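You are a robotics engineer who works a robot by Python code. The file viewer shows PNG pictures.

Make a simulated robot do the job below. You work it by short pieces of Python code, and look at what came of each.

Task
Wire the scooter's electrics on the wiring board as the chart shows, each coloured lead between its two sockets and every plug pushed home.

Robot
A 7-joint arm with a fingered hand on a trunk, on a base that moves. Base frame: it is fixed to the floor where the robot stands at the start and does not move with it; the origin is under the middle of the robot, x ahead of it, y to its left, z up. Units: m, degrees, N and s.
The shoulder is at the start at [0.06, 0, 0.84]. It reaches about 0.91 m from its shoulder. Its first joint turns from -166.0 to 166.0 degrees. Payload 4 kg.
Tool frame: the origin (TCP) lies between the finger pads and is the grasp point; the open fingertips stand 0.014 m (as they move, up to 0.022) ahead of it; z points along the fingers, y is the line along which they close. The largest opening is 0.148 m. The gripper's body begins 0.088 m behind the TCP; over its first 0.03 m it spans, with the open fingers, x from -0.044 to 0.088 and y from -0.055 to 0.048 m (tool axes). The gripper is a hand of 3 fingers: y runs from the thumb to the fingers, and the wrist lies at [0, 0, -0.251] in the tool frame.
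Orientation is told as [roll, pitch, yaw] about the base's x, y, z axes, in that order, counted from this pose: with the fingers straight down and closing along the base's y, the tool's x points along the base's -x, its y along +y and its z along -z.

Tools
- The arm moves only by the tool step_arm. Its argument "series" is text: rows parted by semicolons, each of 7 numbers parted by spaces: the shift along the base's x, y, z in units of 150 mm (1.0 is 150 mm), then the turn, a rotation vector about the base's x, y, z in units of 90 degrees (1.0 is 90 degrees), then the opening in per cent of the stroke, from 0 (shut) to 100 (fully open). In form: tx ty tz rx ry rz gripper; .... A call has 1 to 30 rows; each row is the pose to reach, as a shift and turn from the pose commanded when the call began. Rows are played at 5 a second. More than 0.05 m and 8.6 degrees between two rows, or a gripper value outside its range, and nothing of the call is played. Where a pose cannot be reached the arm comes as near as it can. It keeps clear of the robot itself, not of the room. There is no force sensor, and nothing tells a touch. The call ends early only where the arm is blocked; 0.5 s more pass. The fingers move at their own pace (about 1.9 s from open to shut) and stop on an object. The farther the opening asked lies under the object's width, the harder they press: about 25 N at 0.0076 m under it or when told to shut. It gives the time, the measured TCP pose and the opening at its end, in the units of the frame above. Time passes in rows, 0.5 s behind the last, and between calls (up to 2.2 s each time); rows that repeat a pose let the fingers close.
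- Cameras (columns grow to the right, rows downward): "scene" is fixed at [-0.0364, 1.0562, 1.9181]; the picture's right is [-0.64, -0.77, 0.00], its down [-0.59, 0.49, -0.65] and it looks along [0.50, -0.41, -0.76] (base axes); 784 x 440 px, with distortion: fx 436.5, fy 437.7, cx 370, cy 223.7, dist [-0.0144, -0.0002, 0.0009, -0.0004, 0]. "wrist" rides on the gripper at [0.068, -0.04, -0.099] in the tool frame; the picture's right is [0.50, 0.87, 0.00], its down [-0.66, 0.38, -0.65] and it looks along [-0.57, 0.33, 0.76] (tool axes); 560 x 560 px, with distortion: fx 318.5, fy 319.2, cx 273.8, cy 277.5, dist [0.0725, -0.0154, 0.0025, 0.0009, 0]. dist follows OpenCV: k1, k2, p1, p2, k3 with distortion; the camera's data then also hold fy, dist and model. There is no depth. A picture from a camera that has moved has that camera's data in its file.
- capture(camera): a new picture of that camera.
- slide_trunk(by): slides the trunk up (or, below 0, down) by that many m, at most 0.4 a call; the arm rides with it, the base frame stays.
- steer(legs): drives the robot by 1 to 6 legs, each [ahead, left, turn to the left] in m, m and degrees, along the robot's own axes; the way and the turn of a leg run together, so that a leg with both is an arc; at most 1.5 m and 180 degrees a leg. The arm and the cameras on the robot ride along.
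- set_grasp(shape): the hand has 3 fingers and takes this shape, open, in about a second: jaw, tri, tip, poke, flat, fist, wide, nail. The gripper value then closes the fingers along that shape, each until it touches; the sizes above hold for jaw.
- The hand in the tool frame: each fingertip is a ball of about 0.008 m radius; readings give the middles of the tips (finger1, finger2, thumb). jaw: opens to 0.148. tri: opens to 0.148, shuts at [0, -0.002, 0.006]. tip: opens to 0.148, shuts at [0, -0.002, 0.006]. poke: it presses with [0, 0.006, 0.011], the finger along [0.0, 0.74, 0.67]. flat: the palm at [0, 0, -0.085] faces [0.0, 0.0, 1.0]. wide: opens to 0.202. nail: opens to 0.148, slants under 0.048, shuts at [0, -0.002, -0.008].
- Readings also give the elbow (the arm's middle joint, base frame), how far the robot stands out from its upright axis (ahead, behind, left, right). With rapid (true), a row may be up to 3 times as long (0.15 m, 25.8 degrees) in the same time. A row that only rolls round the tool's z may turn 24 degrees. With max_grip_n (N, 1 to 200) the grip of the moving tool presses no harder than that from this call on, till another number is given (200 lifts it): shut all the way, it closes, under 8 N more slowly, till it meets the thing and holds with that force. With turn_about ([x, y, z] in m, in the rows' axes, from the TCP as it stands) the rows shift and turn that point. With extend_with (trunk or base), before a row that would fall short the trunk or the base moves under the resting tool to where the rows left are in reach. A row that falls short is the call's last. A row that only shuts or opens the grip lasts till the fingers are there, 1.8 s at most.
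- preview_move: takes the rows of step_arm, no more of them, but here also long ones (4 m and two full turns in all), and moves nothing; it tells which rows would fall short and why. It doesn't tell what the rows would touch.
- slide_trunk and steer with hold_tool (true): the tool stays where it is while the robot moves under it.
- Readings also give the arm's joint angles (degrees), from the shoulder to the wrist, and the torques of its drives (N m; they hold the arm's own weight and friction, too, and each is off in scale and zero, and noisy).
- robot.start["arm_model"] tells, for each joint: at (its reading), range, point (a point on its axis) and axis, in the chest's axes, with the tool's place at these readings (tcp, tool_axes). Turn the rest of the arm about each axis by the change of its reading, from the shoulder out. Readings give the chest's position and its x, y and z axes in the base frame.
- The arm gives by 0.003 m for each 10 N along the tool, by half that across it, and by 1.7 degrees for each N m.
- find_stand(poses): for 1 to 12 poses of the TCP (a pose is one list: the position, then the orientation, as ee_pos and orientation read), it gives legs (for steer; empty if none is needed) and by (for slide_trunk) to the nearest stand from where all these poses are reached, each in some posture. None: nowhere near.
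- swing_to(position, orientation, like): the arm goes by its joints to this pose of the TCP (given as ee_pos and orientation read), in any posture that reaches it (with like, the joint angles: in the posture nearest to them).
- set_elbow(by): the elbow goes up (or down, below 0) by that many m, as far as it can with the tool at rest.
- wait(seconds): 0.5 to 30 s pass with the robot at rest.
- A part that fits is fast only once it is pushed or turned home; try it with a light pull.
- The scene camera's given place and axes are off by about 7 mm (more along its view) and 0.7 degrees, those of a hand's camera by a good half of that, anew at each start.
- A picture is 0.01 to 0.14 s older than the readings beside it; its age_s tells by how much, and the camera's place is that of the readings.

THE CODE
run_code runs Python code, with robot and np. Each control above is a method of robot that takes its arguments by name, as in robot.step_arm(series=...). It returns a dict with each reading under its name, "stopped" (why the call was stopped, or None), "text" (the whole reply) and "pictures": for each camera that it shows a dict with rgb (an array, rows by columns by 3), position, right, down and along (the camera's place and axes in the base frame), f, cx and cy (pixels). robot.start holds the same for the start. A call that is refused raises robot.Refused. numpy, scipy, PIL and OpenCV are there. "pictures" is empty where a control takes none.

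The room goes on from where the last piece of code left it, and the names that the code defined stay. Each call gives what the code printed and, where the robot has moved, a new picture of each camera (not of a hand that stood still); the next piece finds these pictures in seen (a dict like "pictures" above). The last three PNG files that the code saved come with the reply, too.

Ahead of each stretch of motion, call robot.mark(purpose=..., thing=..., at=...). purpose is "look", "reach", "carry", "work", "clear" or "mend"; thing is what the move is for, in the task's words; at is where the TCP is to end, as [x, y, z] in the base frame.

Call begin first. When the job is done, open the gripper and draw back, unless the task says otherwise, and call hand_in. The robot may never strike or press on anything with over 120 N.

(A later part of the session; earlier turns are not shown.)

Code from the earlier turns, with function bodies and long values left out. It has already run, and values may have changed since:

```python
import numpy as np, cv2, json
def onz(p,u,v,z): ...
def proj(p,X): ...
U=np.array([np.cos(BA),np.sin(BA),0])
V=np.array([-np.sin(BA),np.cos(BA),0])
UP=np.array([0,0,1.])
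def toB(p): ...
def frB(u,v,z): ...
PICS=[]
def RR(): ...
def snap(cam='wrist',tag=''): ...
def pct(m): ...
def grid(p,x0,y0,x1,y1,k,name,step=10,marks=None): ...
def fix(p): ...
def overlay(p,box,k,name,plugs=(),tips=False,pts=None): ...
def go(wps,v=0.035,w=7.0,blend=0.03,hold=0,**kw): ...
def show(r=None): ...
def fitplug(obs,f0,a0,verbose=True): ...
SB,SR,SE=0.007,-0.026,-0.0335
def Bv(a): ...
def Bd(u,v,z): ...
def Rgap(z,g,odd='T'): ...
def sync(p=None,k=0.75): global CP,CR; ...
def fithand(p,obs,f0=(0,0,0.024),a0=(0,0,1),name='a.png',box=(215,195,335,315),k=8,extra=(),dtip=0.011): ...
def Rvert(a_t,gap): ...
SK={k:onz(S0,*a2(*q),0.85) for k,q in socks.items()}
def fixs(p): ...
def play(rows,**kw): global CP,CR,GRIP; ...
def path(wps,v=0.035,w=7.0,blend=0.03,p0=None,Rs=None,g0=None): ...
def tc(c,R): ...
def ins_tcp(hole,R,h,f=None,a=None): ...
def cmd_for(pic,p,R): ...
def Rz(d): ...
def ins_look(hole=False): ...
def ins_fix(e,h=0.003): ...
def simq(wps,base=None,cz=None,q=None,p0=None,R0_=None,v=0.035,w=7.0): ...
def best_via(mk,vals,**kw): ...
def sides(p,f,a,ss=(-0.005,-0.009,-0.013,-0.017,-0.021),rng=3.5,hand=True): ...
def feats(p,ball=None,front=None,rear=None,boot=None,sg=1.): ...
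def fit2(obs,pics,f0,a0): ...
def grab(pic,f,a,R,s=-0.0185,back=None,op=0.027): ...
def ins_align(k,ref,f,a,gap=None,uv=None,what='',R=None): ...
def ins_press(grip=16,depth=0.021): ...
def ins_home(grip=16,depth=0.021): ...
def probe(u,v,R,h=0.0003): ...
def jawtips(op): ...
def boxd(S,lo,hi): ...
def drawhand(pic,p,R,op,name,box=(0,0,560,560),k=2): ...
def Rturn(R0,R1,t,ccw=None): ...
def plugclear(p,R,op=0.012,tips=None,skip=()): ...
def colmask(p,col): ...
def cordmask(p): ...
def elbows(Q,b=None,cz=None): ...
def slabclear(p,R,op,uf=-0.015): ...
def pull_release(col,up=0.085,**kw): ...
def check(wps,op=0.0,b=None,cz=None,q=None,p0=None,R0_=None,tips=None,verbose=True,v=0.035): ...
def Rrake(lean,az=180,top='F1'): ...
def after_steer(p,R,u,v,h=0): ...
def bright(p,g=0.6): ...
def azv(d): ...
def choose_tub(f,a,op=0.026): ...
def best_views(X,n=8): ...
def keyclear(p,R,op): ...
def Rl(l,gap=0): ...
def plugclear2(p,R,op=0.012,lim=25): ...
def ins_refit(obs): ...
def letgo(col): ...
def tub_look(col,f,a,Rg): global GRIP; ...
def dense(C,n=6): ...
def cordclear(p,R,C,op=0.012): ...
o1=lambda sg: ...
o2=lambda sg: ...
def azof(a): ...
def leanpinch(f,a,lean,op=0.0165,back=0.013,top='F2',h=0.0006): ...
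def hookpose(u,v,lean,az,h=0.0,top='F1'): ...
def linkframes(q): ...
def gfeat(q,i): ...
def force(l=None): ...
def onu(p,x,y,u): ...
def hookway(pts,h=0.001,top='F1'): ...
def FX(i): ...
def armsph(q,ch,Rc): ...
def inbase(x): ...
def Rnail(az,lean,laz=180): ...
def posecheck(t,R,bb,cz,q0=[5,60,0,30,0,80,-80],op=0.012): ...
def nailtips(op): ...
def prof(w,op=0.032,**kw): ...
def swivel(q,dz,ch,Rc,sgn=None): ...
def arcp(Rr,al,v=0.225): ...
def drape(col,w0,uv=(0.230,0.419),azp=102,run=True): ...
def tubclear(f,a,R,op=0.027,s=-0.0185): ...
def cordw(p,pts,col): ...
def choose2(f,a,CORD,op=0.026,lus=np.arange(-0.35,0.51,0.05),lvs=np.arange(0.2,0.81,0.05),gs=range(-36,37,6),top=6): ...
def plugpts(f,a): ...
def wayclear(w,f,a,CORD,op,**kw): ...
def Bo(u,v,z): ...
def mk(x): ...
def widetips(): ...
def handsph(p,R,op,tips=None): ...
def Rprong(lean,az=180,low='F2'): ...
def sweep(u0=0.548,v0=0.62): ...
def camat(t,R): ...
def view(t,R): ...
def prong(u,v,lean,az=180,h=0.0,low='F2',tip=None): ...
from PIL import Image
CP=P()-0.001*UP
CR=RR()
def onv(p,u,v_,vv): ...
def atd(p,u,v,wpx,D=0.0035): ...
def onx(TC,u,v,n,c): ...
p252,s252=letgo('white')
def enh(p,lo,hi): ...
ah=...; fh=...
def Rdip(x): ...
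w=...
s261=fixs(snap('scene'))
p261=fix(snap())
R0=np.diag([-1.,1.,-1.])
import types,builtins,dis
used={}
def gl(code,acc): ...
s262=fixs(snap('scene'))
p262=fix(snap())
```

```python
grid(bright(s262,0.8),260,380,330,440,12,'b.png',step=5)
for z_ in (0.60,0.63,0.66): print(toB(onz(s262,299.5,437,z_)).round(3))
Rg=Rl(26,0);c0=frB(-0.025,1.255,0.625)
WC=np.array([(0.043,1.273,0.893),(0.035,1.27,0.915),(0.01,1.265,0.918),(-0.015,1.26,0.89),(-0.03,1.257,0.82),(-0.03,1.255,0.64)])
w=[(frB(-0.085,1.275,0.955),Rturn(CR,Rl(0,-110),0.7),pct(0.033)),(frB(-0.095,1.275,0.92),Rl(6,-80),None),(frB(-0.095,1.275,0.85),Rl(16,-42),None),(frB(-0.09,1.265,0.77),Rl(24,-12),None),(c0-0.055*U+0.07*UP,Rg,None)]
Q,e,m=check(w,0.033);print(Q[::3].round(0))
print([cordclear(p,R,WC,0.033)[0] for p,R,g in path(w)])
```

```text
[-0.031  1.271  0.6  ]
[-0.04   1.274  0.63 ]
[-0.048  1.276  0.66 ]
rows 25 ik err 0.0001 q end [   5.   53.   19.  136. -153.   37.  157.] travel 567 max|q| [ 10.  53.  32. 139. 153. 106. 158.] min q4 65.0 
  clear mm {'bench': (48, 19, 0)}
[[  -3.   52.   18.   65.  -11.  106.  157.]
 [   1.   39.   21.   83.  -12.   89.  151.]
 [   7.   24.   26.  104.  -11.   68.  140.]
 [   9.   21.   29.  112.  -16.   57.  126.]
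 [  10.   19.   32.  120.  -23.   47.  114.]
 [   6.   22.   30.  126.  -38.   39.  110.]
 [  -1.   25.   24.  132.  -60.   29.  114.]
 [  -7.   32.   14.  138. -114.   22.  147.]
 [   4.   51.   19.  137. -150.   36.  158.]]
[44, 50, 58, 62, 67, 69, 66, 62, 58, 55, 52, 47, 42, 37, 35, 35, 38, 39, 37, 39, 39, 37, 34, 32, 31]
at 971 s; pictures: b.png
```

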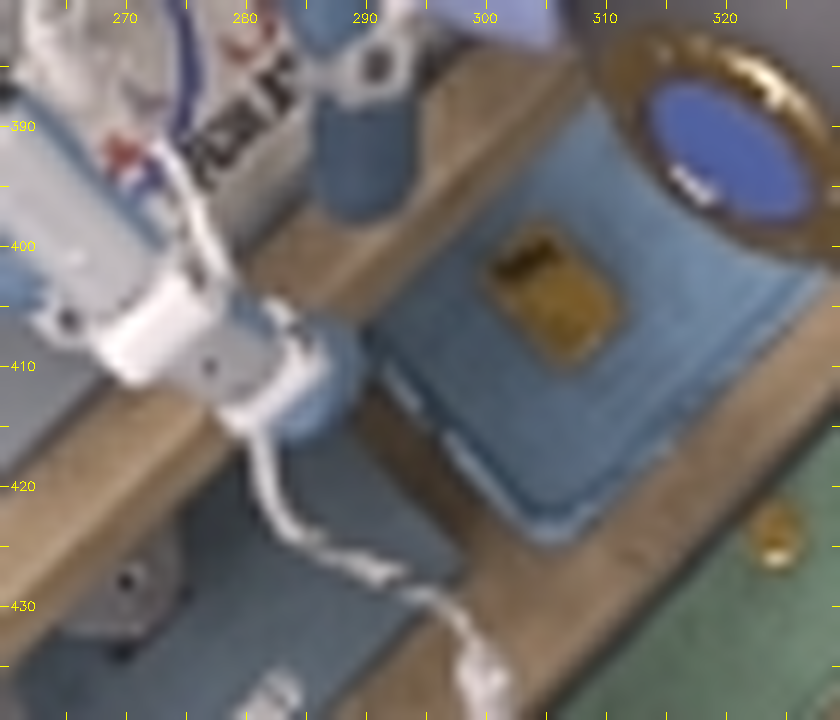

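```python
c0=frB(-0.04,1.274,0.63)
def Rlg(lean,laz,gap):
    """hand pointing toward azimuth laz by lean, gap between fingers 1 and 2 toward gap"""
    return Rgap(Rz(laz)@Bd(np.sin(np.radians(lean)),0,-np.cos(np.radians(lean))),Rz(gap)@U)
def mkw(x):
    l2,az2,l3,az3=x
    return [(frB(-0.088,1.277,0.955),Rturn(CR,Rl(0,-110),0.7),pct(0.033)),(frB(-0.098,1.28,0.92),Rlg(6,az2,-82),None),(frB(-0.10,1.28,0.85),Rlg(l2,az2,-45),None),(frB(-0.10,1.277,0.77),Rlg(l3,az3,-14),None),(c0-0.055*U+0.07*UP,Rl(26,0),None)]
x=best_via(mkw,[(l2,az2,l3,az3) for l2 in (18,25) for az2 in (0,25,50) for l3 in (24,28) for az3 in (0,20,40)])
w=mkw(x);Q,e,m=check(w,0.033);print(Q[::3].round(0));print(min(cordclear(p,R,WC+[-0.008,0.016,0],0.033)[0] for p,R,g in path(w)))
```

```text
626 ((25, 25, 24, 0), array([-51.,  57., -32., 138., -19., -34.,  56.]), np.float64(0.0))
627 ((25, 25, 24, 20), array([-47.,  55., -28., 138., -15., -33.,  50.]), np.float64(0.0))
629 ((25, 25, 28, 20), array([-46.,  55., -27., 138., -14., -33.,  48.]), np.float64(0.0))
rows 26 ik err 0.0002 q end [-51.  57. -32. 138. -19. -34.  56.] travel 626 max|q| [ 51.  57.  34. 144.  36. 106. 157.] min q4 65.0 
  clear mm {'bench': (59, 20, 0)}
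[[ -3.  52.  18.  65. -11. 106. 157.]
 [  0.  39.  21.  83. -12.  89. 151.]
 [  7.  24.  26. 104. -11.  67. 140.]
 [ 12.  18.  30. 116. -12.  52. 124.]
 [ 17.  14.  34. 126. -12.  36. 105.]
 [ 18.  14.  33. 137. -23.  15.  97.]
 [ -9.  18.   2. 144. -36.  -7.  92.]
 [-37.  30. -23. 143. -26. -15.  72.]
 [-49.  49. -31. 140. -21. -29.  60.]]
29
at 971 s; pictures: none, as the robot has not moved
```

```python
robot.mark(purpose='reach',thing='white lead free plug',at=list(map(float,c0)))
go(w,v=0.035,blend=0.02,hold=2);show();print(force())
p263=fix(snap());s263=fixs(snap('scene'))
grid(bright(s263,0.8),190,270,340,440,7,'b.png',step=10)
grid(p263,200,100,380,300,5,'a.png',step=10)
```

```text
t 977.0 stopped None B [-0.0935  1.2763  0.6985] ori [25.8, 0.0, -84.0] open 0.0333 meas-cmd mm [ 1.2  2.4 -1.5] [-0.   0.2 -0.4]
  q [-50.6, 56.9, -31.7, 137.4, -19.4, -33.5, 56.2] tq [0.42, -9.7, -4.2, 0.25, 0.23, -0.42, 0.0] chest z 1.0583
  tips [[21.0, 11.8, 6.1], [-20.8, 11.9, 6.4], [0.1, -24.8, 5.6]]
(array([ 0.6,  0.1, -1.2]), array([ 0.03, -0.16, -0.06,  0.35,  0.03, -0.04,  0.01]))
at 977 s; pictures: scene, wrist, b.png, a.png
```

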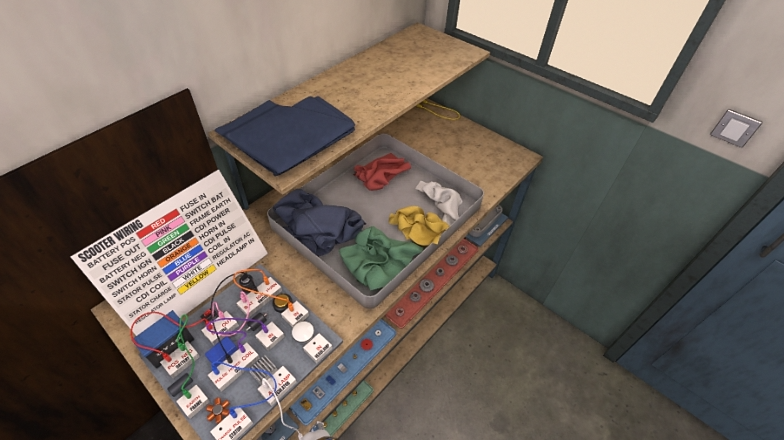

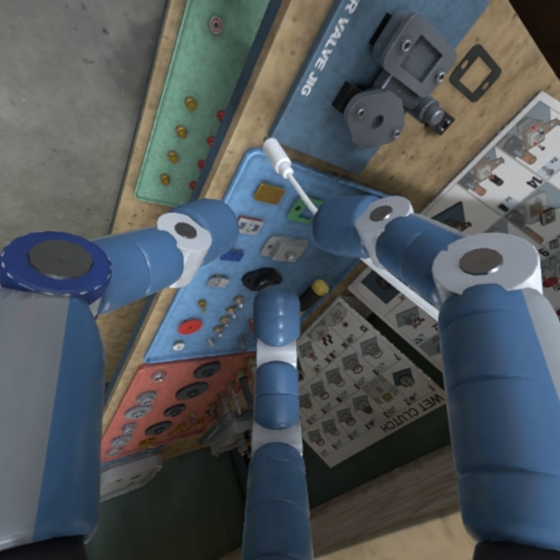

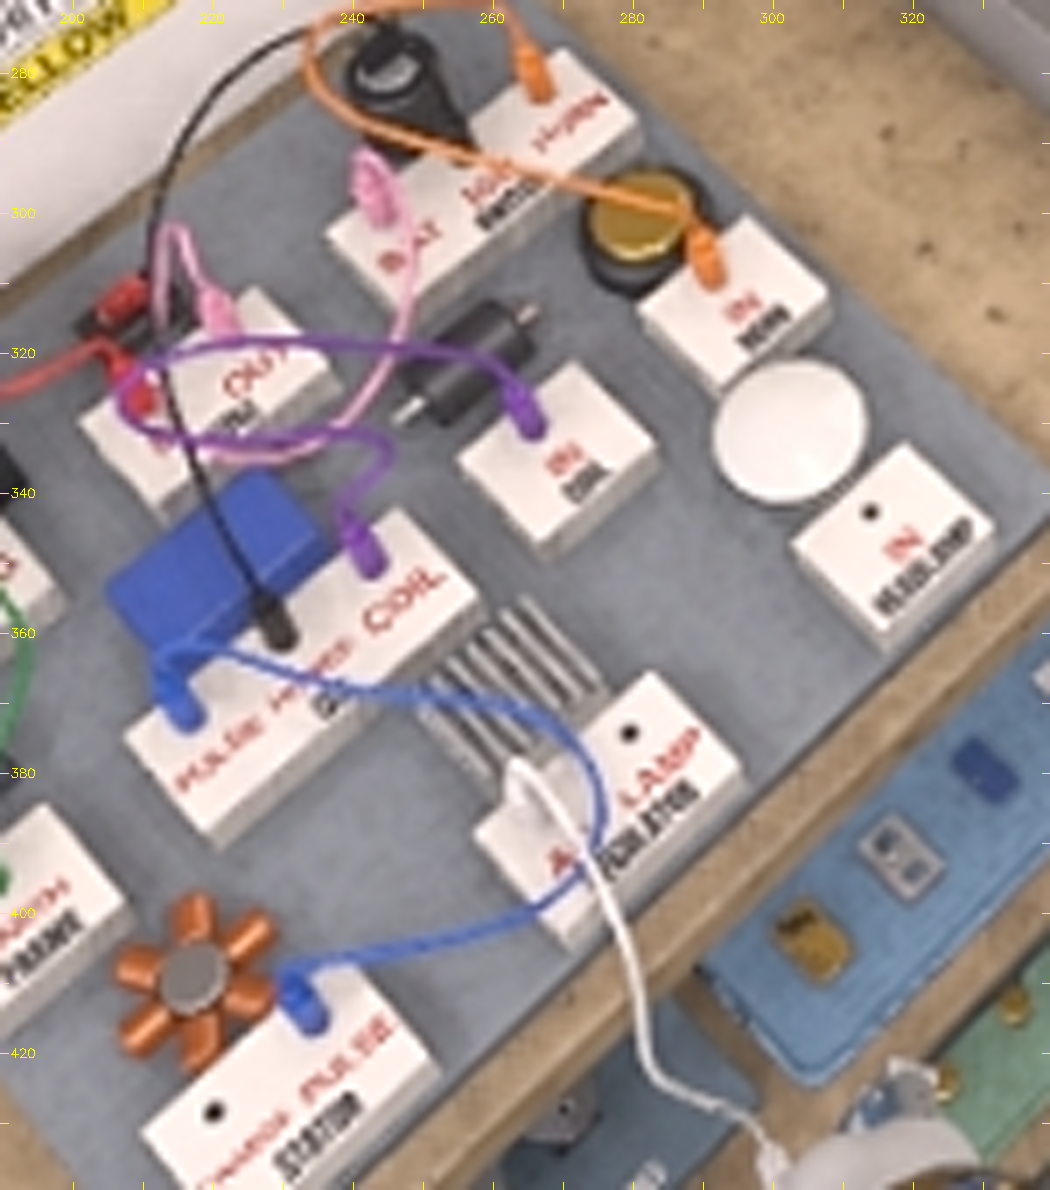

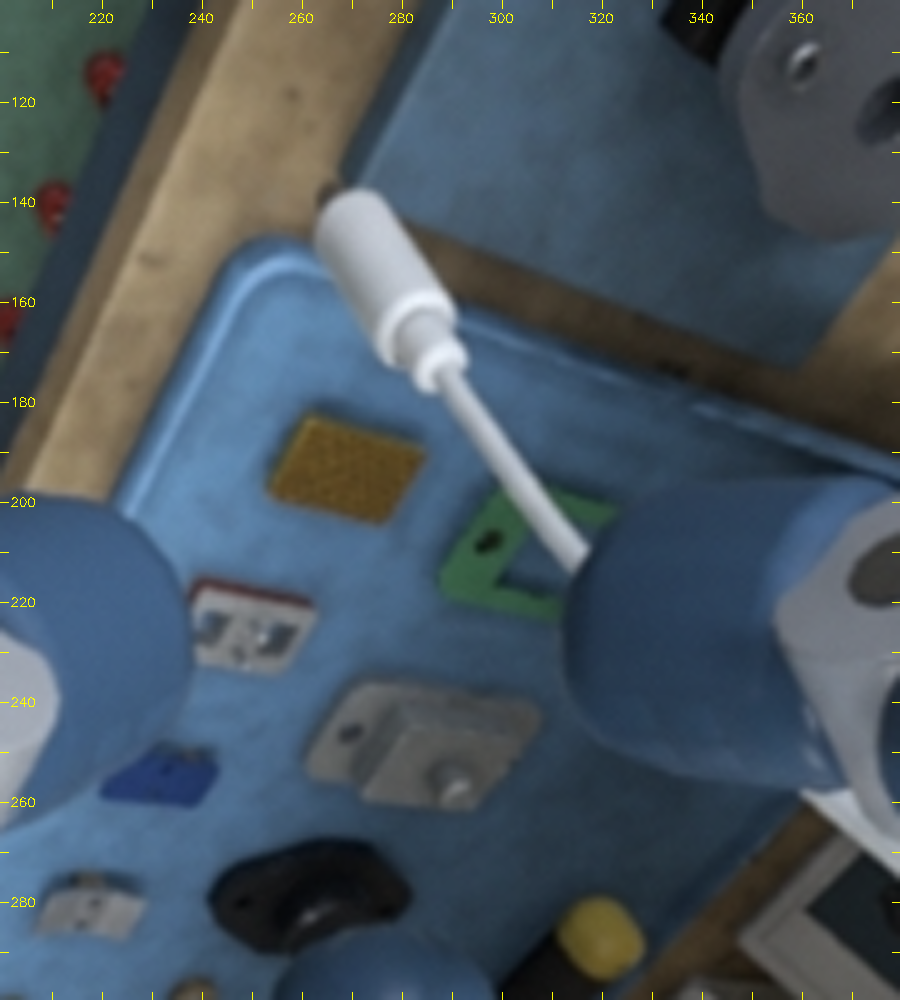

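```python
A_=[grid(bright(s,0.8),228,312,278,362,12,None,step=5) for s in (s252,s263)]
Image.fromarray(np.hstack(A_)).save('c.png')
ob263=feats(p263,ball=(266.5,139.5),front=(270.3,145),rear=(282.8,165.3),boot=(287.6,172.7))
f,a=fit2(ob263+feats(s262,rear=(299.3,435.2),sg=1.5),[p263],frB(-0.035,1.275,0.6),-UP)
overlay(p263,(245,120,315,190),12,'a.png',plugs=[(f,a)])
```

```text
widths [13.2 13.6 13.9 13.8 15.6]
res [ 1.5 -0.7  0.7 -0.6  1.1 -0.2  0.1 -1.3 -0.4 -4.1  1.9  0.4  1.3  0.5  1.   0.6  1.3  1. ] sd mm [2.9 1.1 4. ] deg [2.4 1.3]
front [-0.0022  1.2578  0.5271] axis [-0.1242  0.1205 -0.9849] grasp pt [0.0002 1.2555 0.5459]
at 977 s; pictures: c.png, a.png
```

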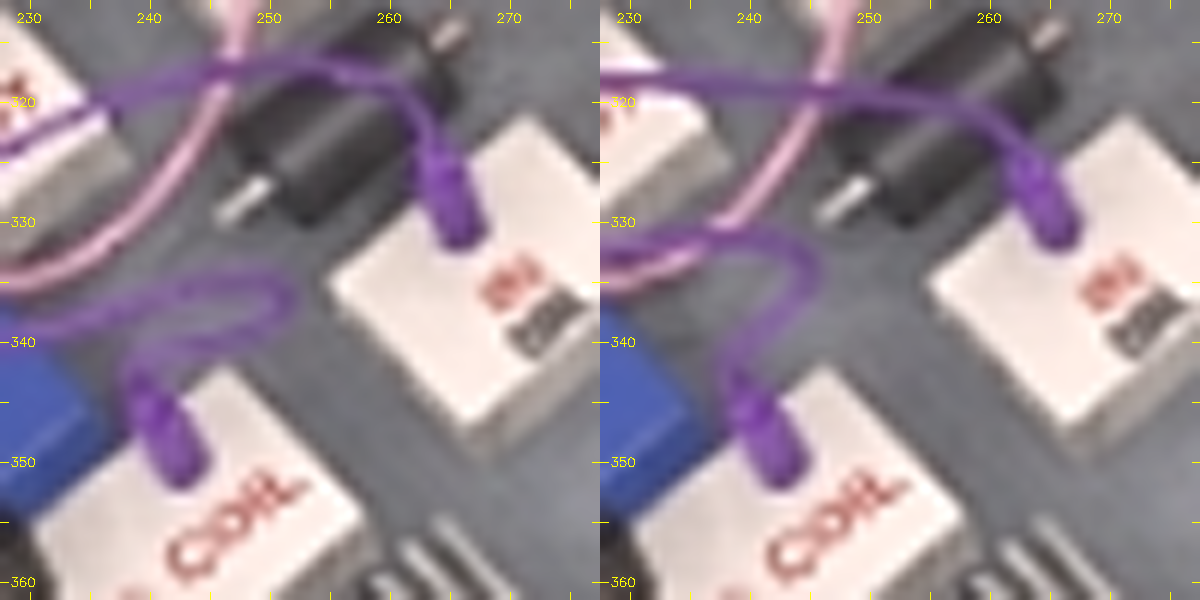

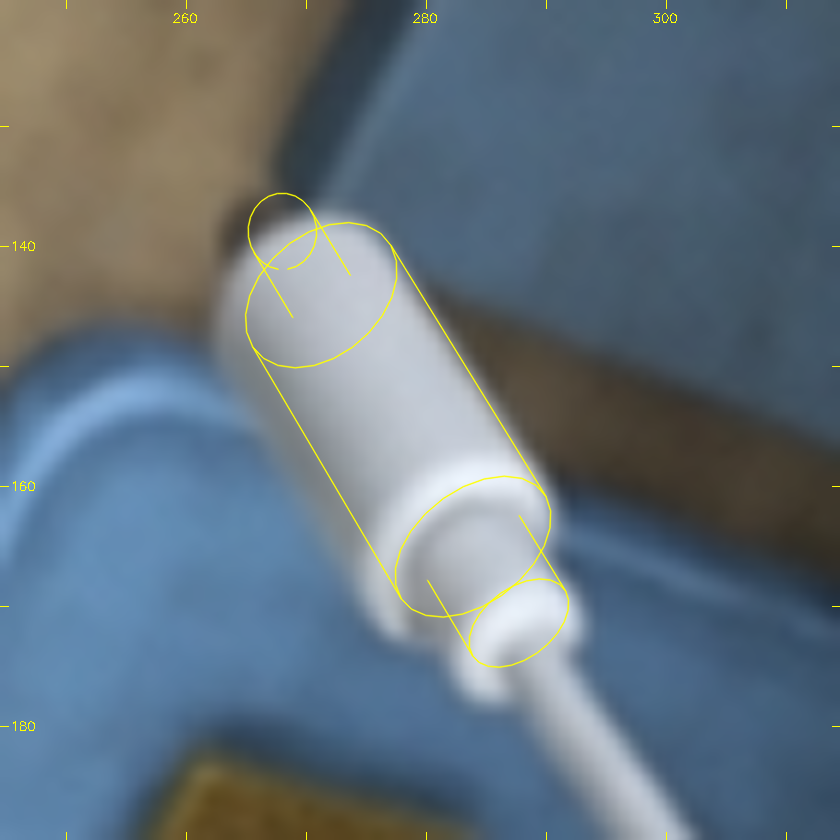

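```python
ob263=feats(p263,ball=(266.3,139.3),front=(270,144.6),rear=(282.8,165.2),boot=(287.7,172.6))+[(p263,'w',SR,17.6,0.5)]
f,a=fitplug(ob263+feats(s262,rear=(299.3,435.2),sg=1.5),frB(-0.035,1.275,0.6),-UP);print(toB(f),Bv(a),toB(f-0.0185*a))
overlay(p263,(245,120,315,190),12,'a.png',plugs=[(f,a)])
```

```text
res [ 0.  -0.1 -0.2 -0.   0.5  0.5 -0.3 -0.4 -0.3  0.3  0.4] sd mm [3.  1.2 4.2] deg [1.8 1.3]
[-0.0257  1.2683  0.5598] [-0.0199  0.0388 -0.999 ] [-0.0254  1.2676  0.5783]
at 977 s; pictures: a.png
```

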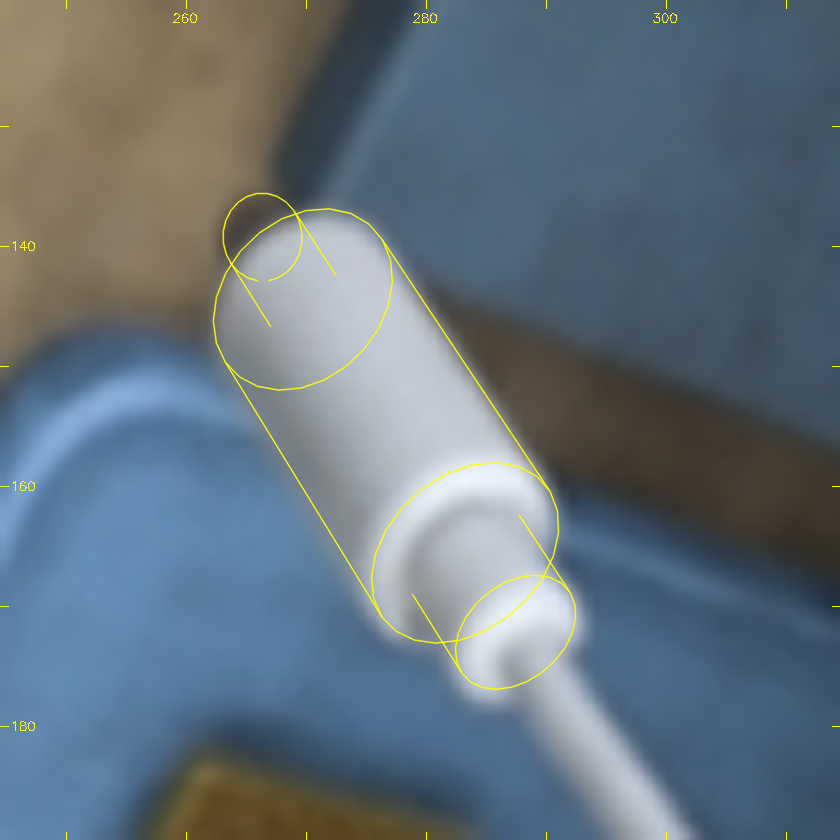

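```python
Rg=Rl(28,0);cg=tc(f-0.0185*a,Rg)
pc,Rc=cmd_for(p263,cg-0.026*U+0.034*UP,Rg)
w=[(pc,Rc,None)];check(w+[(cg,Rg,None)],0.033)
go(w,v=0.025,hold=3);show()
p264=fix(snap())
overlay(bright(p264,0.9),(225,160,335,270),8,'a.png',plugs=[(f,a)])
```

```text
rows 6 ik err 0.0002 q end [-44.  79. -28. 115. -15. -36.  57.] travel 69 max|q| [ 51.  79.  32. 137.  19.  39.  57.] min q4 115.0 
  clear mm {}
t 978.9 stopped None B [-0.0545  1.2674  0.6189] ori [28.0, 0.4, -83.3] open 0.0333 meas-cmd mm [1.5 2.1 0.1] [ 0.3  0.1 -0.1]
  q [-45.4, 73.4, -28.9, 124.0, -15.3, -39.0, 56.1] tq [0.14, -10.89, -4.98, 0.62, 0.22, -0.48, 0.02] chest z 1.06
  tips [[21.0, 11.8, 6.1], [-20.8, 11.9, 6.4], [0.1, -24.8, 5.6]]
at 979 s; pictures: scene, wrist, a.png
```

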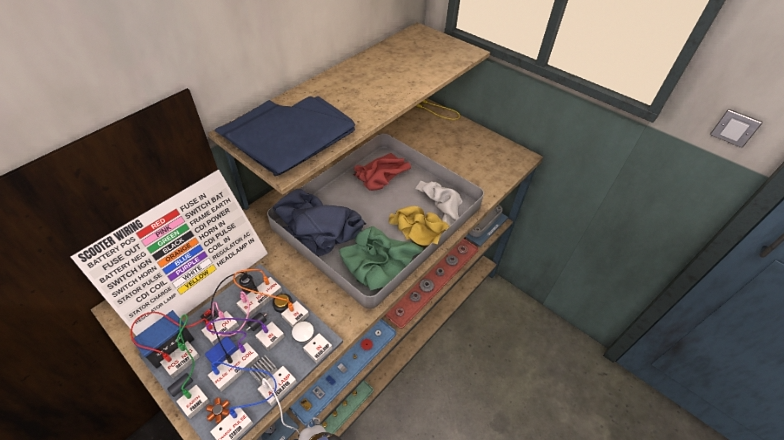

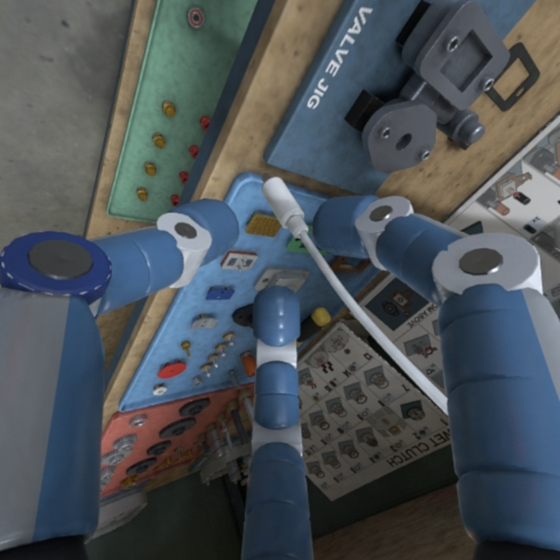

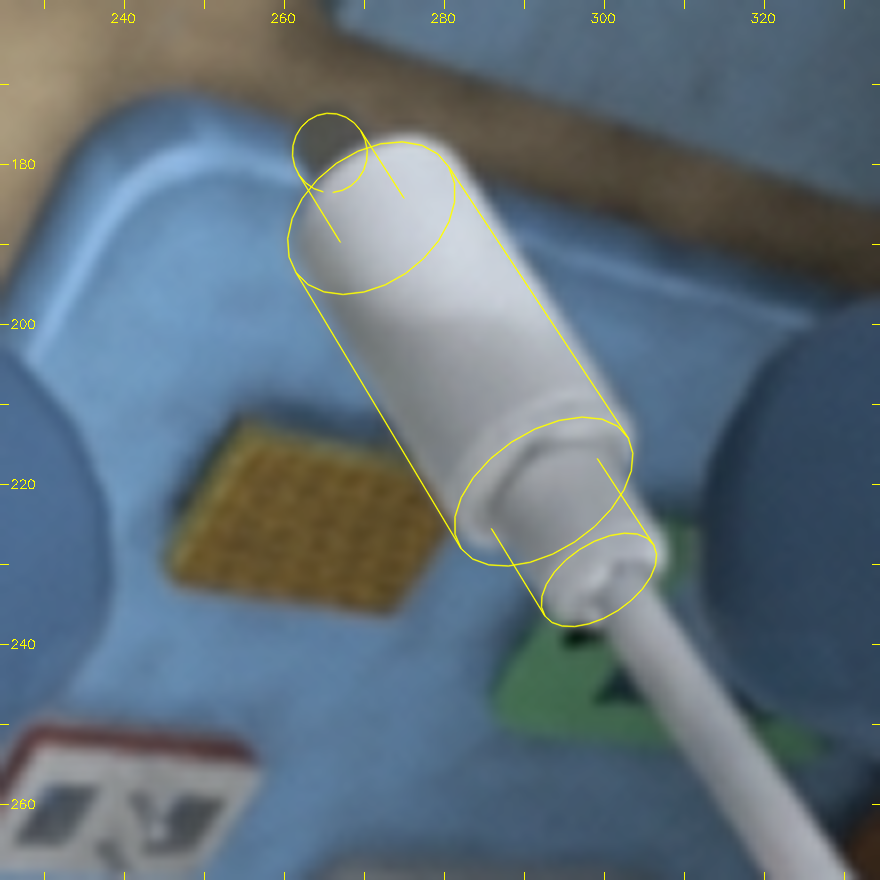

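```python
ob264=feats(p264,ball=(266.8,178),front=(272.3,185.7),rear=(292.8,218.7),boot=(300,231))+[(p264,'w',SR,24.6,0.5)]
f,a=fitplug(ob264+[o[:-1]+(o[-1]*1.5,) for o in ob263]+feats(s262,rear=(299.3,435.2),sg=2.5),f,a);print(toB(f),Bv(a),toB(f-0.0185*a))
cg=tc(f-0.017*a,Rg);pc,Rc=cmd_for(p264,cg,Rg)
w=[(pc-0.010*U+0.010*UP,Rc,None),(pc,Rc,None)]
CORD=np.array([toB(f-x*a) for x in (0.034,0.08,0.13)]);print(wayclear(w,f,a,CORD,0.033))
go(w,v=0.012,blend=0.005,hold=3);show()
p265=fix(snap());overlay(bright(p265,0.9),(215,195,335,315),7,'a.png',plugs=[(f,a)],tips=True)
print('centre error (tool mm)',((p265['R'].T@(f-0.017*a-p265['P'])-[0,0,0.006])*1e3).round(1))
```

```text
res [-0.2 -0.2 -0.4  0.3  0.1  1.  -0.4 -0.6  0.1  0.6 -0.1  0.3 -0.1  0.7  0.1  0.2 -0.5 -0.5  0.1  0.1] sd mm [1.4 0.7 1.5] deg [1.4 0.8]
[-0.0238  1.2679  0.5577] [-0.0187  0.0414 -0.999 ] [-0.0234  1.2672  0.5762]
[846.7   8.9   4.9]
t 980.8 stopped None B [-0.0274  1.2653  0.5809] ori [28.0, -0.3, -83.9] open 0.0333 meas-cmd mm [0.9 0.5 0.9] [-0.   0.  -0.3]
  q [-43.3, 80.2, -28.4, 114.1, -15.2, -35.5, 57.9] tq [0.36, -11.02, -5.53, 0.22, 0.19, -0.4, -0.02] chest z 1.0616
  tips [[21.0, 11.8, 6.1], [-20.8, 11.9, 6.4], [0.1, -24.8, 5.6]]
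centre error (tool mm) [ 1.6 -0.1  0.4]
at 981 s; pictures: scene, wrist, a.png
```

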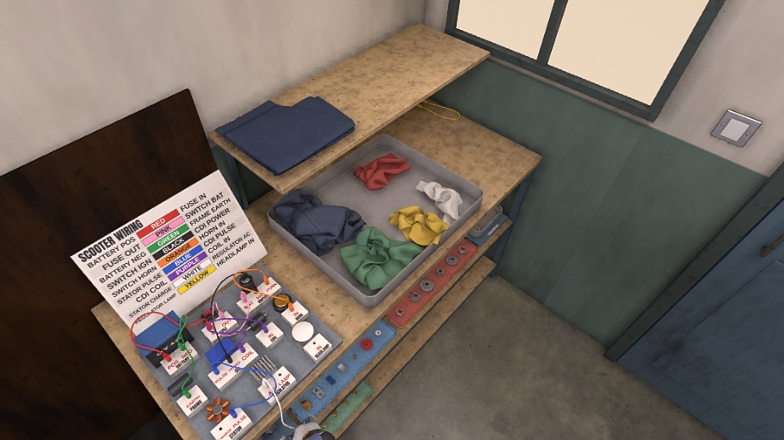

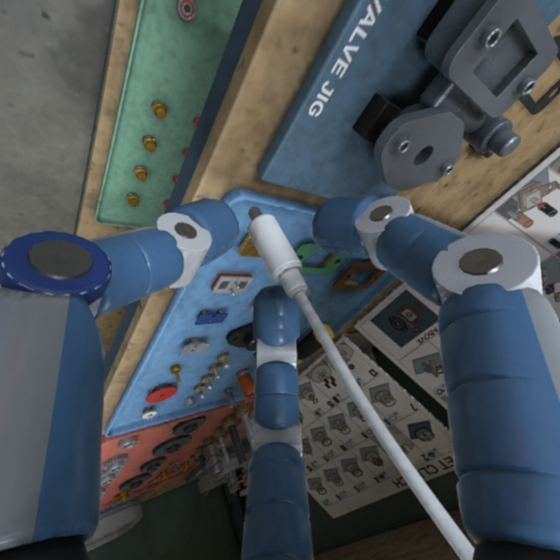

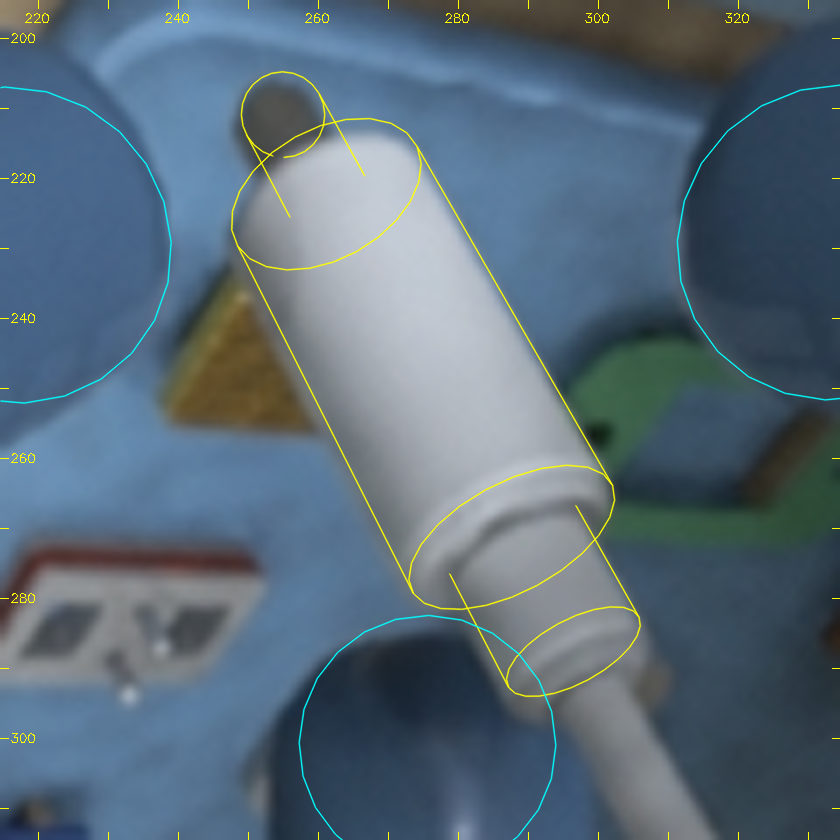

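```python
d_=p265['R']@np.array([0.0016,0,0.0004])
play([(CP+d_,CR,pct(0.009))]*3,max_grip_n=7);show()
p266=fix(snap());overlay(bright(p266,0.9),(215,195,335,315),7,'a.png',tips=True)
```

```text
t 981.9 stopped None B [-0.029   1.2681  0.5784] ori [28.0, -0.3, -83.8] open 0.0129 meas-cmd mm [-1.   1.5 -1.3] [-0.   0.  -0.2]
  q [-43.6, 80.1, -28.3, 114.1, -14.9, -35.3, 57.9] tq [0.49, -11.02, -5.32, 0.35, 0.21, -0.36, -0.01] chest z 1.0616
  tips [[11.0, 6.1, 6.2], [-11.2, 7.1, 4.2], [0.2, -14.1, 6.2]]
at 982 s; pictures: scene, wrist, a.png
```

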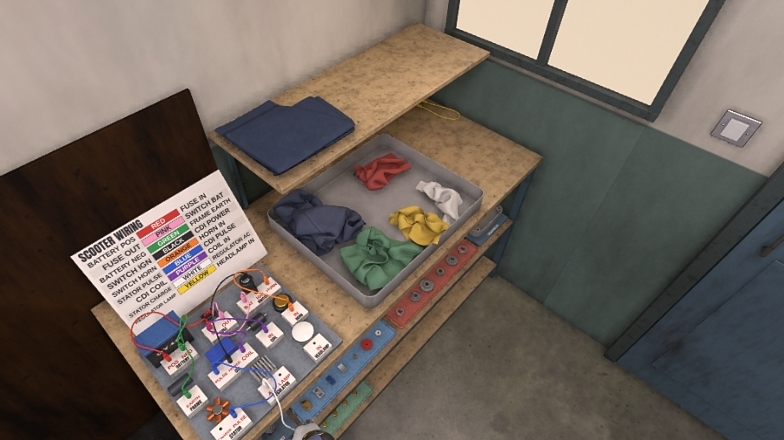

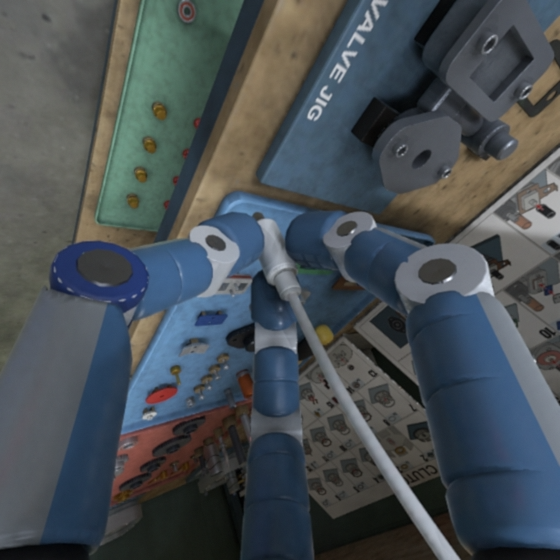

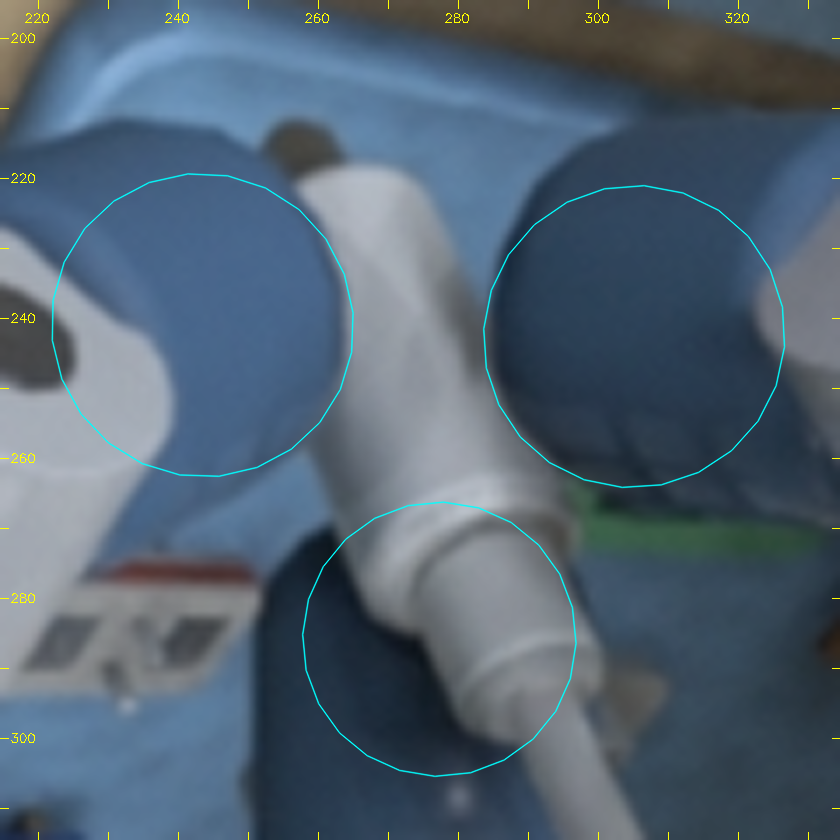

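```python
fh,ah=fithand(p266,[(SB,258,217,1),(0.,264,228.5,2),(SR,281.5,274,1),(SE,290,292.5,1),('w',SR,32,1.5)],fh,ah,dtip=0.012,name=None)
k='ST_CHARGE'
for gap in (15,22,30,38):
    R=Rvert(ah,gap);t=ins_tcp(SK[k],R,-0.012,fh,ah);print(gap,plugclear2(t,R,0.012),plugclear2(t,R,0.026))
sync(p266);Ri=Rvert(ah,24);ph=ins_tcp(SK[k],Ri,0.025,fh,ah)
w=[(CP-0.026*U+0.035*UP+0.008*V,None,None),(frB(-0.08,1.31,0.70),Rl(26,4),None),(frB(-0.085,1.36,0.80),Rl(23,10),None),(frB(-0.062,1.395,0.895),Rl(21,17),None),(frB(0.0,1.404,0.942),Ri,None),(ph,Ri,None)]
Q,e,m=check(w,0.011,v=0.03);print(Q[::3].round(0),toB(ph))
```

```text
res [ 0.1 -0.1 -0.6 -0.3  1.1  1.4 -0.7 -1.1  0.3  0.1 -0.  -0.1  0.7] sd mm [0.4 0.3 0.6] deg [1.1 0.7]
f [ 0.4 -6.5 21.4] a [ 0.032 -0.366  0.93 ] theta 21.5 tips along [-18.4 -21.3 -11.3] dist [12.8 12.7 12.6]
15 {'ST_PULSE': (5, 0)} {'ST_PULSE': (4, 1)}
22 {'ST_PULSE': (7, 3)} {'ST_PULSE': (7, 5)}
30 {'ST_PULSE': (9, 7)} {'ST_PULSE': (11, 9)}
38 {'ST_PULSE': (12, 11)} {'ST_PULSE': (15, 14)}
rows 19 ik err 0.0001 q end [ -7.  30.  22. 104. -28.  29.  23.] travel 383 max|q| [ 54.  80.  31. 135.  40.  37.  58.] min q4 104.0 
  clear mm {'bench': (51, 10, 1)}
[[-44.  80. -28. 114. -15. -35.  58.]
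 [-48.  72. -29. 124. -15. -36.  57.]
 [-53.  57. -31. 133. -21. -30.  56.]
 [-53.  39. -28. 135. -31. -14.  57.]
 [-31.  23.  -2. 130. -40.   8.  54.]
 [-10.  21.  21. 118. -28.  24.  32.]
 [ -7.  29.  23. 105. -28.  29.  24.]] [0.0383 1.406  0.9166]
at 982 s; pictures: none, as the robot has not moved
```

```python
Ri=Rvert(ah,40);ph=ins_tcp(SK[k],Ri,0.025,fh,ah)
w=[(CP-0.026*U+0.035*UP+0.008*V,None,None),(frB(-0.08,1.31,0.70),Rl(26,6),None),(frB(-0.085,1.36,0.80),Rl(23,16),None),(frB(-0.062,1.397,0.895),Rl(21,28),None),(frB(0.0,1.406,0.942),Ri,None),(ph,Ri,None)]
Q,e,m=check(w,0.011,v=0.03)
robot.mark(purpose='carry',thing='white lead to STATOR CHARGE socket',at=list(map(float,ph)))
go(w,v=0.028,blend=0.015,hold=2);show();print(force())
p267=fix(snap());overlay(p267,(205,155,345,315),6,'a.png',plugs=[(p267['P']+p267['R']@fh,p267['R']@ah)],pts=[SK[k]])
```

```text
rows 19 ik err 0.0002 q end [ 11.  36.  43. 103. -37.  32.  11.] travel 463 max|q| [ 53.  80.  45. 135.  51.  37.  59.] min q4 103.0 
  clear mm {'bench': (47, 8, 1)}
t 986.4 stopped None B [0.0385 1.4063 0.9176] ori [21.5, -1.7, -44.5] open 0.0128 meas-cmd mm [-0.1  0.7  1. ] [ 0.1  0.1 -0.2]
  q [10.8, 34.8, 41.7, 103.3, -34.9, 31.8, 9.3] tq [0.1, -10.26, 3.99, -5.77, -0.03, -0.63, 0.03] chest z 1.0591
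  tips [[10.4, 5.6, 4.6], [-9.7, 5.3, 4.1], [0.1, -12.9, 4.5]]
(array([-0.6, -0.4,  0.1]), array([-0.29, -0.21,  0.03, -0.  , -0.05, -0.14,  0.04]))
at 986 s; pictures: scene, wrist, a.png
```

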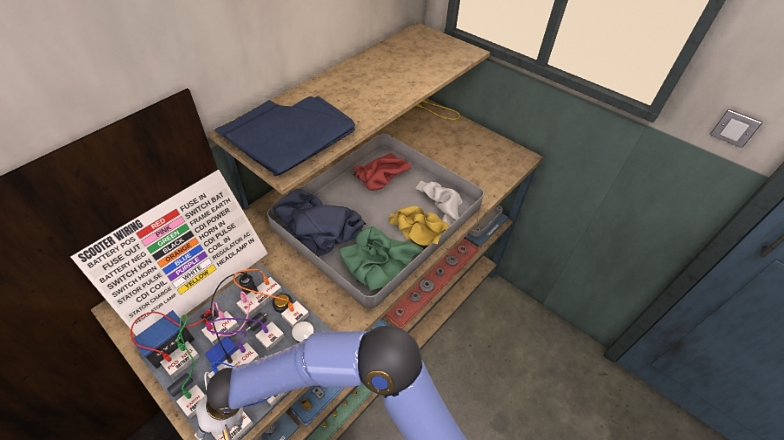

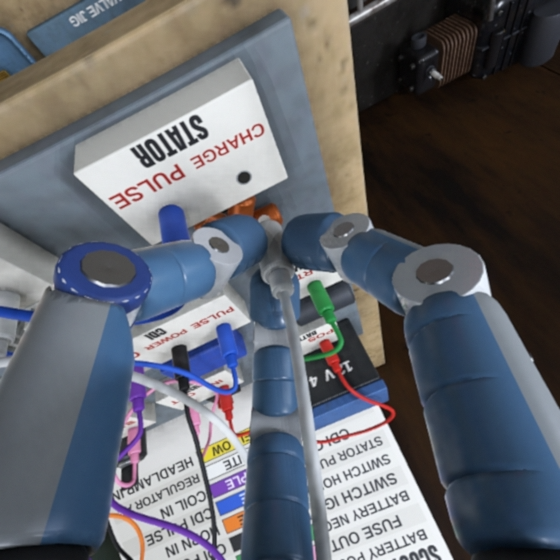

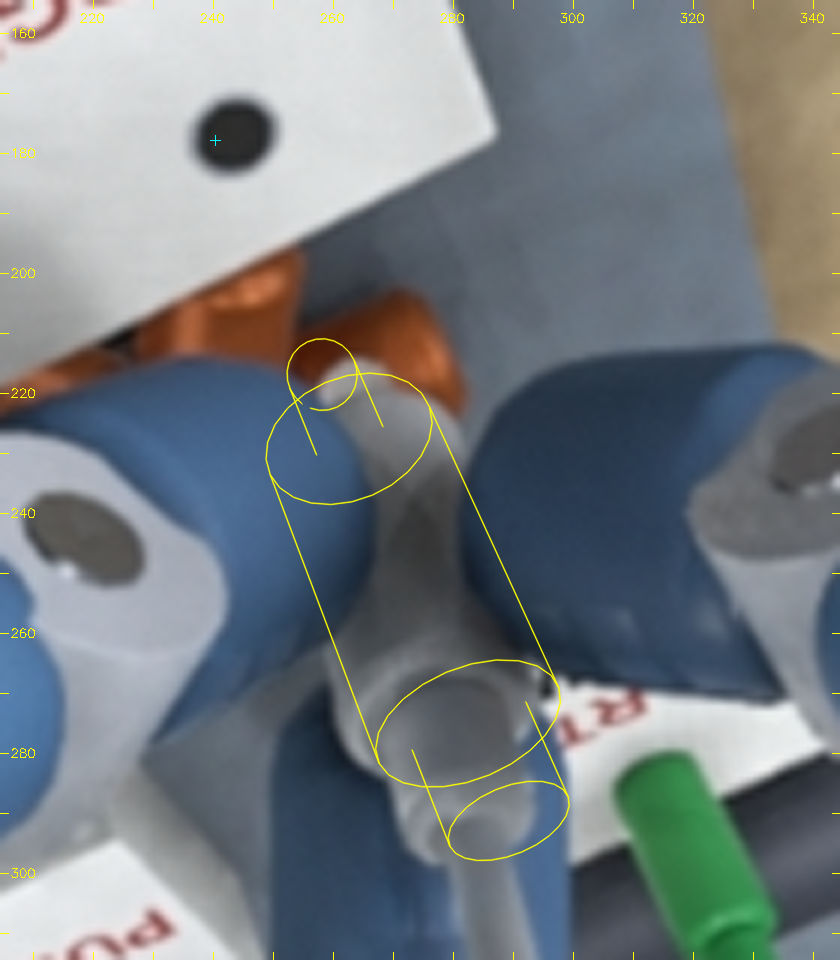

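```python
a1=grid(enh(p267,30,200),245,205,295,255,14,None,step=5);a2=grid(enh(p267,40,190),252,255,302,305,14,None,step=5)
Image.fromarray(np.hstack([a1,a2])).save('a8.png')
fh,ah=fithand(p267,[(SB,263.8,220,1),(0.,267.5,230,2),(SR,276.8,273.8,1),(SE,282.3,291,1),('w',SR,32.5,1.5)],fh,ah,dtip=0.0115,name='c.png')
```

```text
res [ 0.2 -0.2 -0.5 -0.   1.   0.9 -0.5 -0.8  0.4  0.6 -0.1 -0.4  0.3] sd mm [0.5 0.4 0.7] deg [1.  0.8]
f [ 0.5 -4.7 21.1] a [ 0.016 -0.208  0.978] theta 12.0 tips along [-18.1 -18.9 -14.6] dist [12.2 11.7 11.5]
at 986 s; pictures: a8.png, c.png
```

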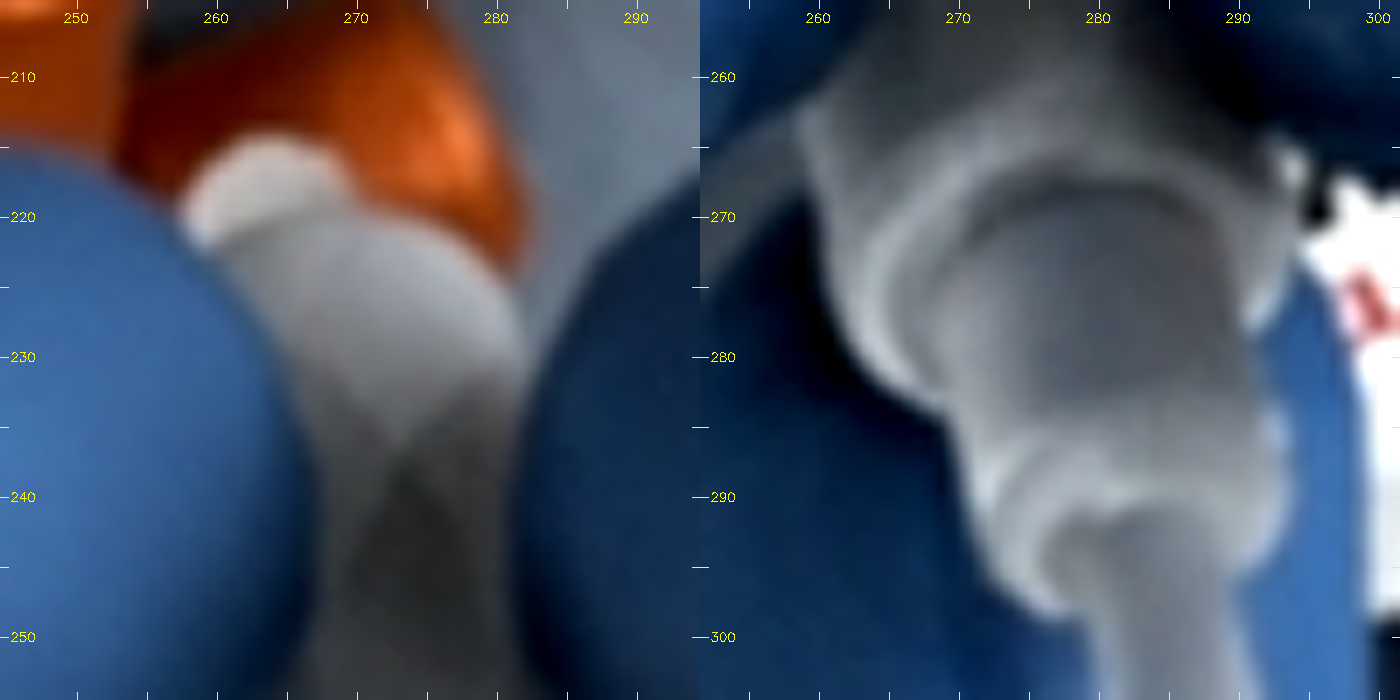

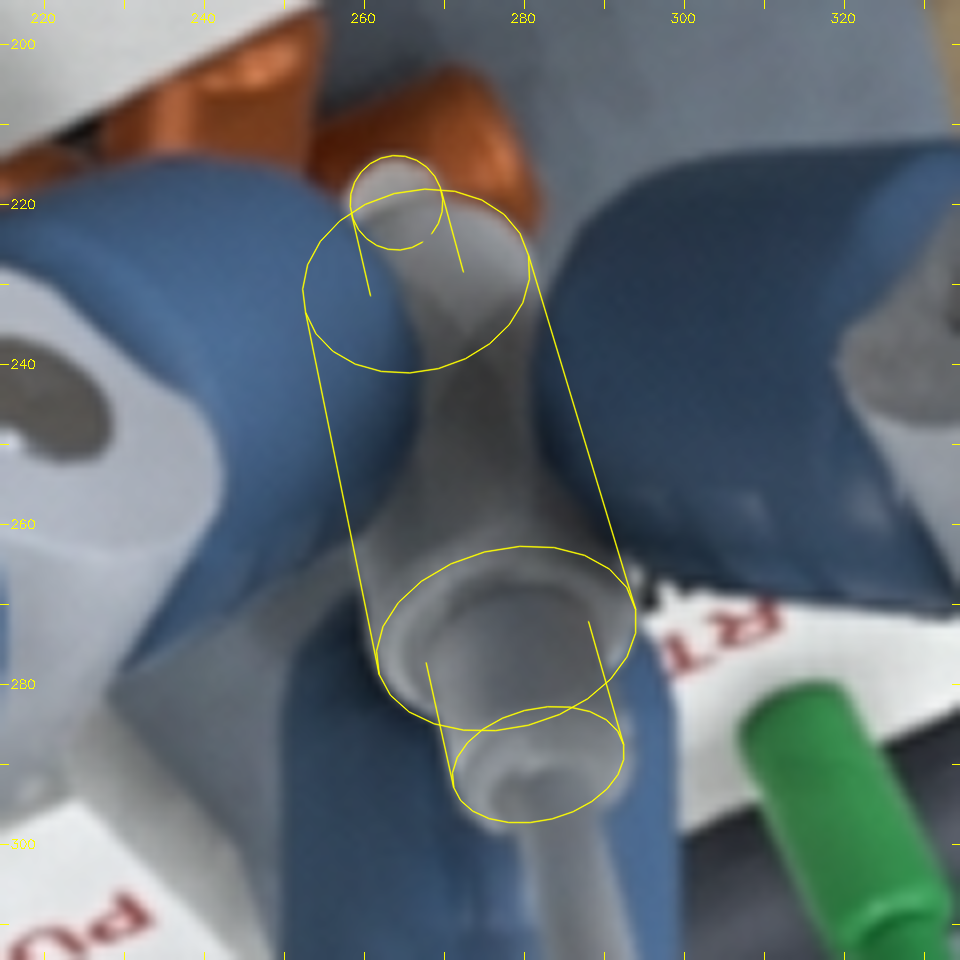

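```python
best=None
for gap in (28,33,38,43):
    R=Rvert(ah,gap);t=ins_tcp(SK[k],R,-0.012,fh,ah);c1,c2=plugclear2(t,R,0.012),plugclear2(t,R,0.026);print(gap,c1,c2)
    sc_=min(c1['ST_PULSE']+c2['ST_PULSE']);best=max(best or (-99,0),(sc_,gap))
ins_align('ST_CHARGE',p267,fh,ah,gap=best[1],what='white plug into STATOR CHARGE socket',uv=(243.6,177.2))
```

```text
28 {'ST_PULSE': (13, 13)} {'ST_PULSE': (14, 15)}
33 {'ST_PULSE': (15, 15)} {'ST_PULSE': (17, 18)}
38 {'ST_PULSE': (14, 18)} {'ST_PULSE': (14, 20)}
43 {'ST_PULSE': (12, 15)} {'ST_PULSE': (12, 17)}
hole [0.0404 1.4079 0.8598] was [0.04   1.4065 0.8598]
  hole seen [-0.2  0.6  0. ] corr 0.97
tip-hole mm [ 1.3 -0.8  4.6] axis [-0.001 -0.    -1.   ]
t 988.1 stopped None B [0.0418 1.4076 0.8962] ori [11.9, -0.9, -50.9] open 0.0128 meas-cmd mm [1.1 0.3 1.8] [ 0.   0.1 -0.3]
  q [3.9, 40.7, 37.7, 93.3, -33.4, 44.6, 14.1] tq [0.04, -11.27, 4.37, -5.98, -0.04, -0.37, 0.0] chest z 1.0591
  tips [[10.4, 5.6, 4.6], [-9.7, 5.3, 4.1], [0.1, -12.9, 4.5]]
at 988 s; pictures: scene, wrist, a.png
```

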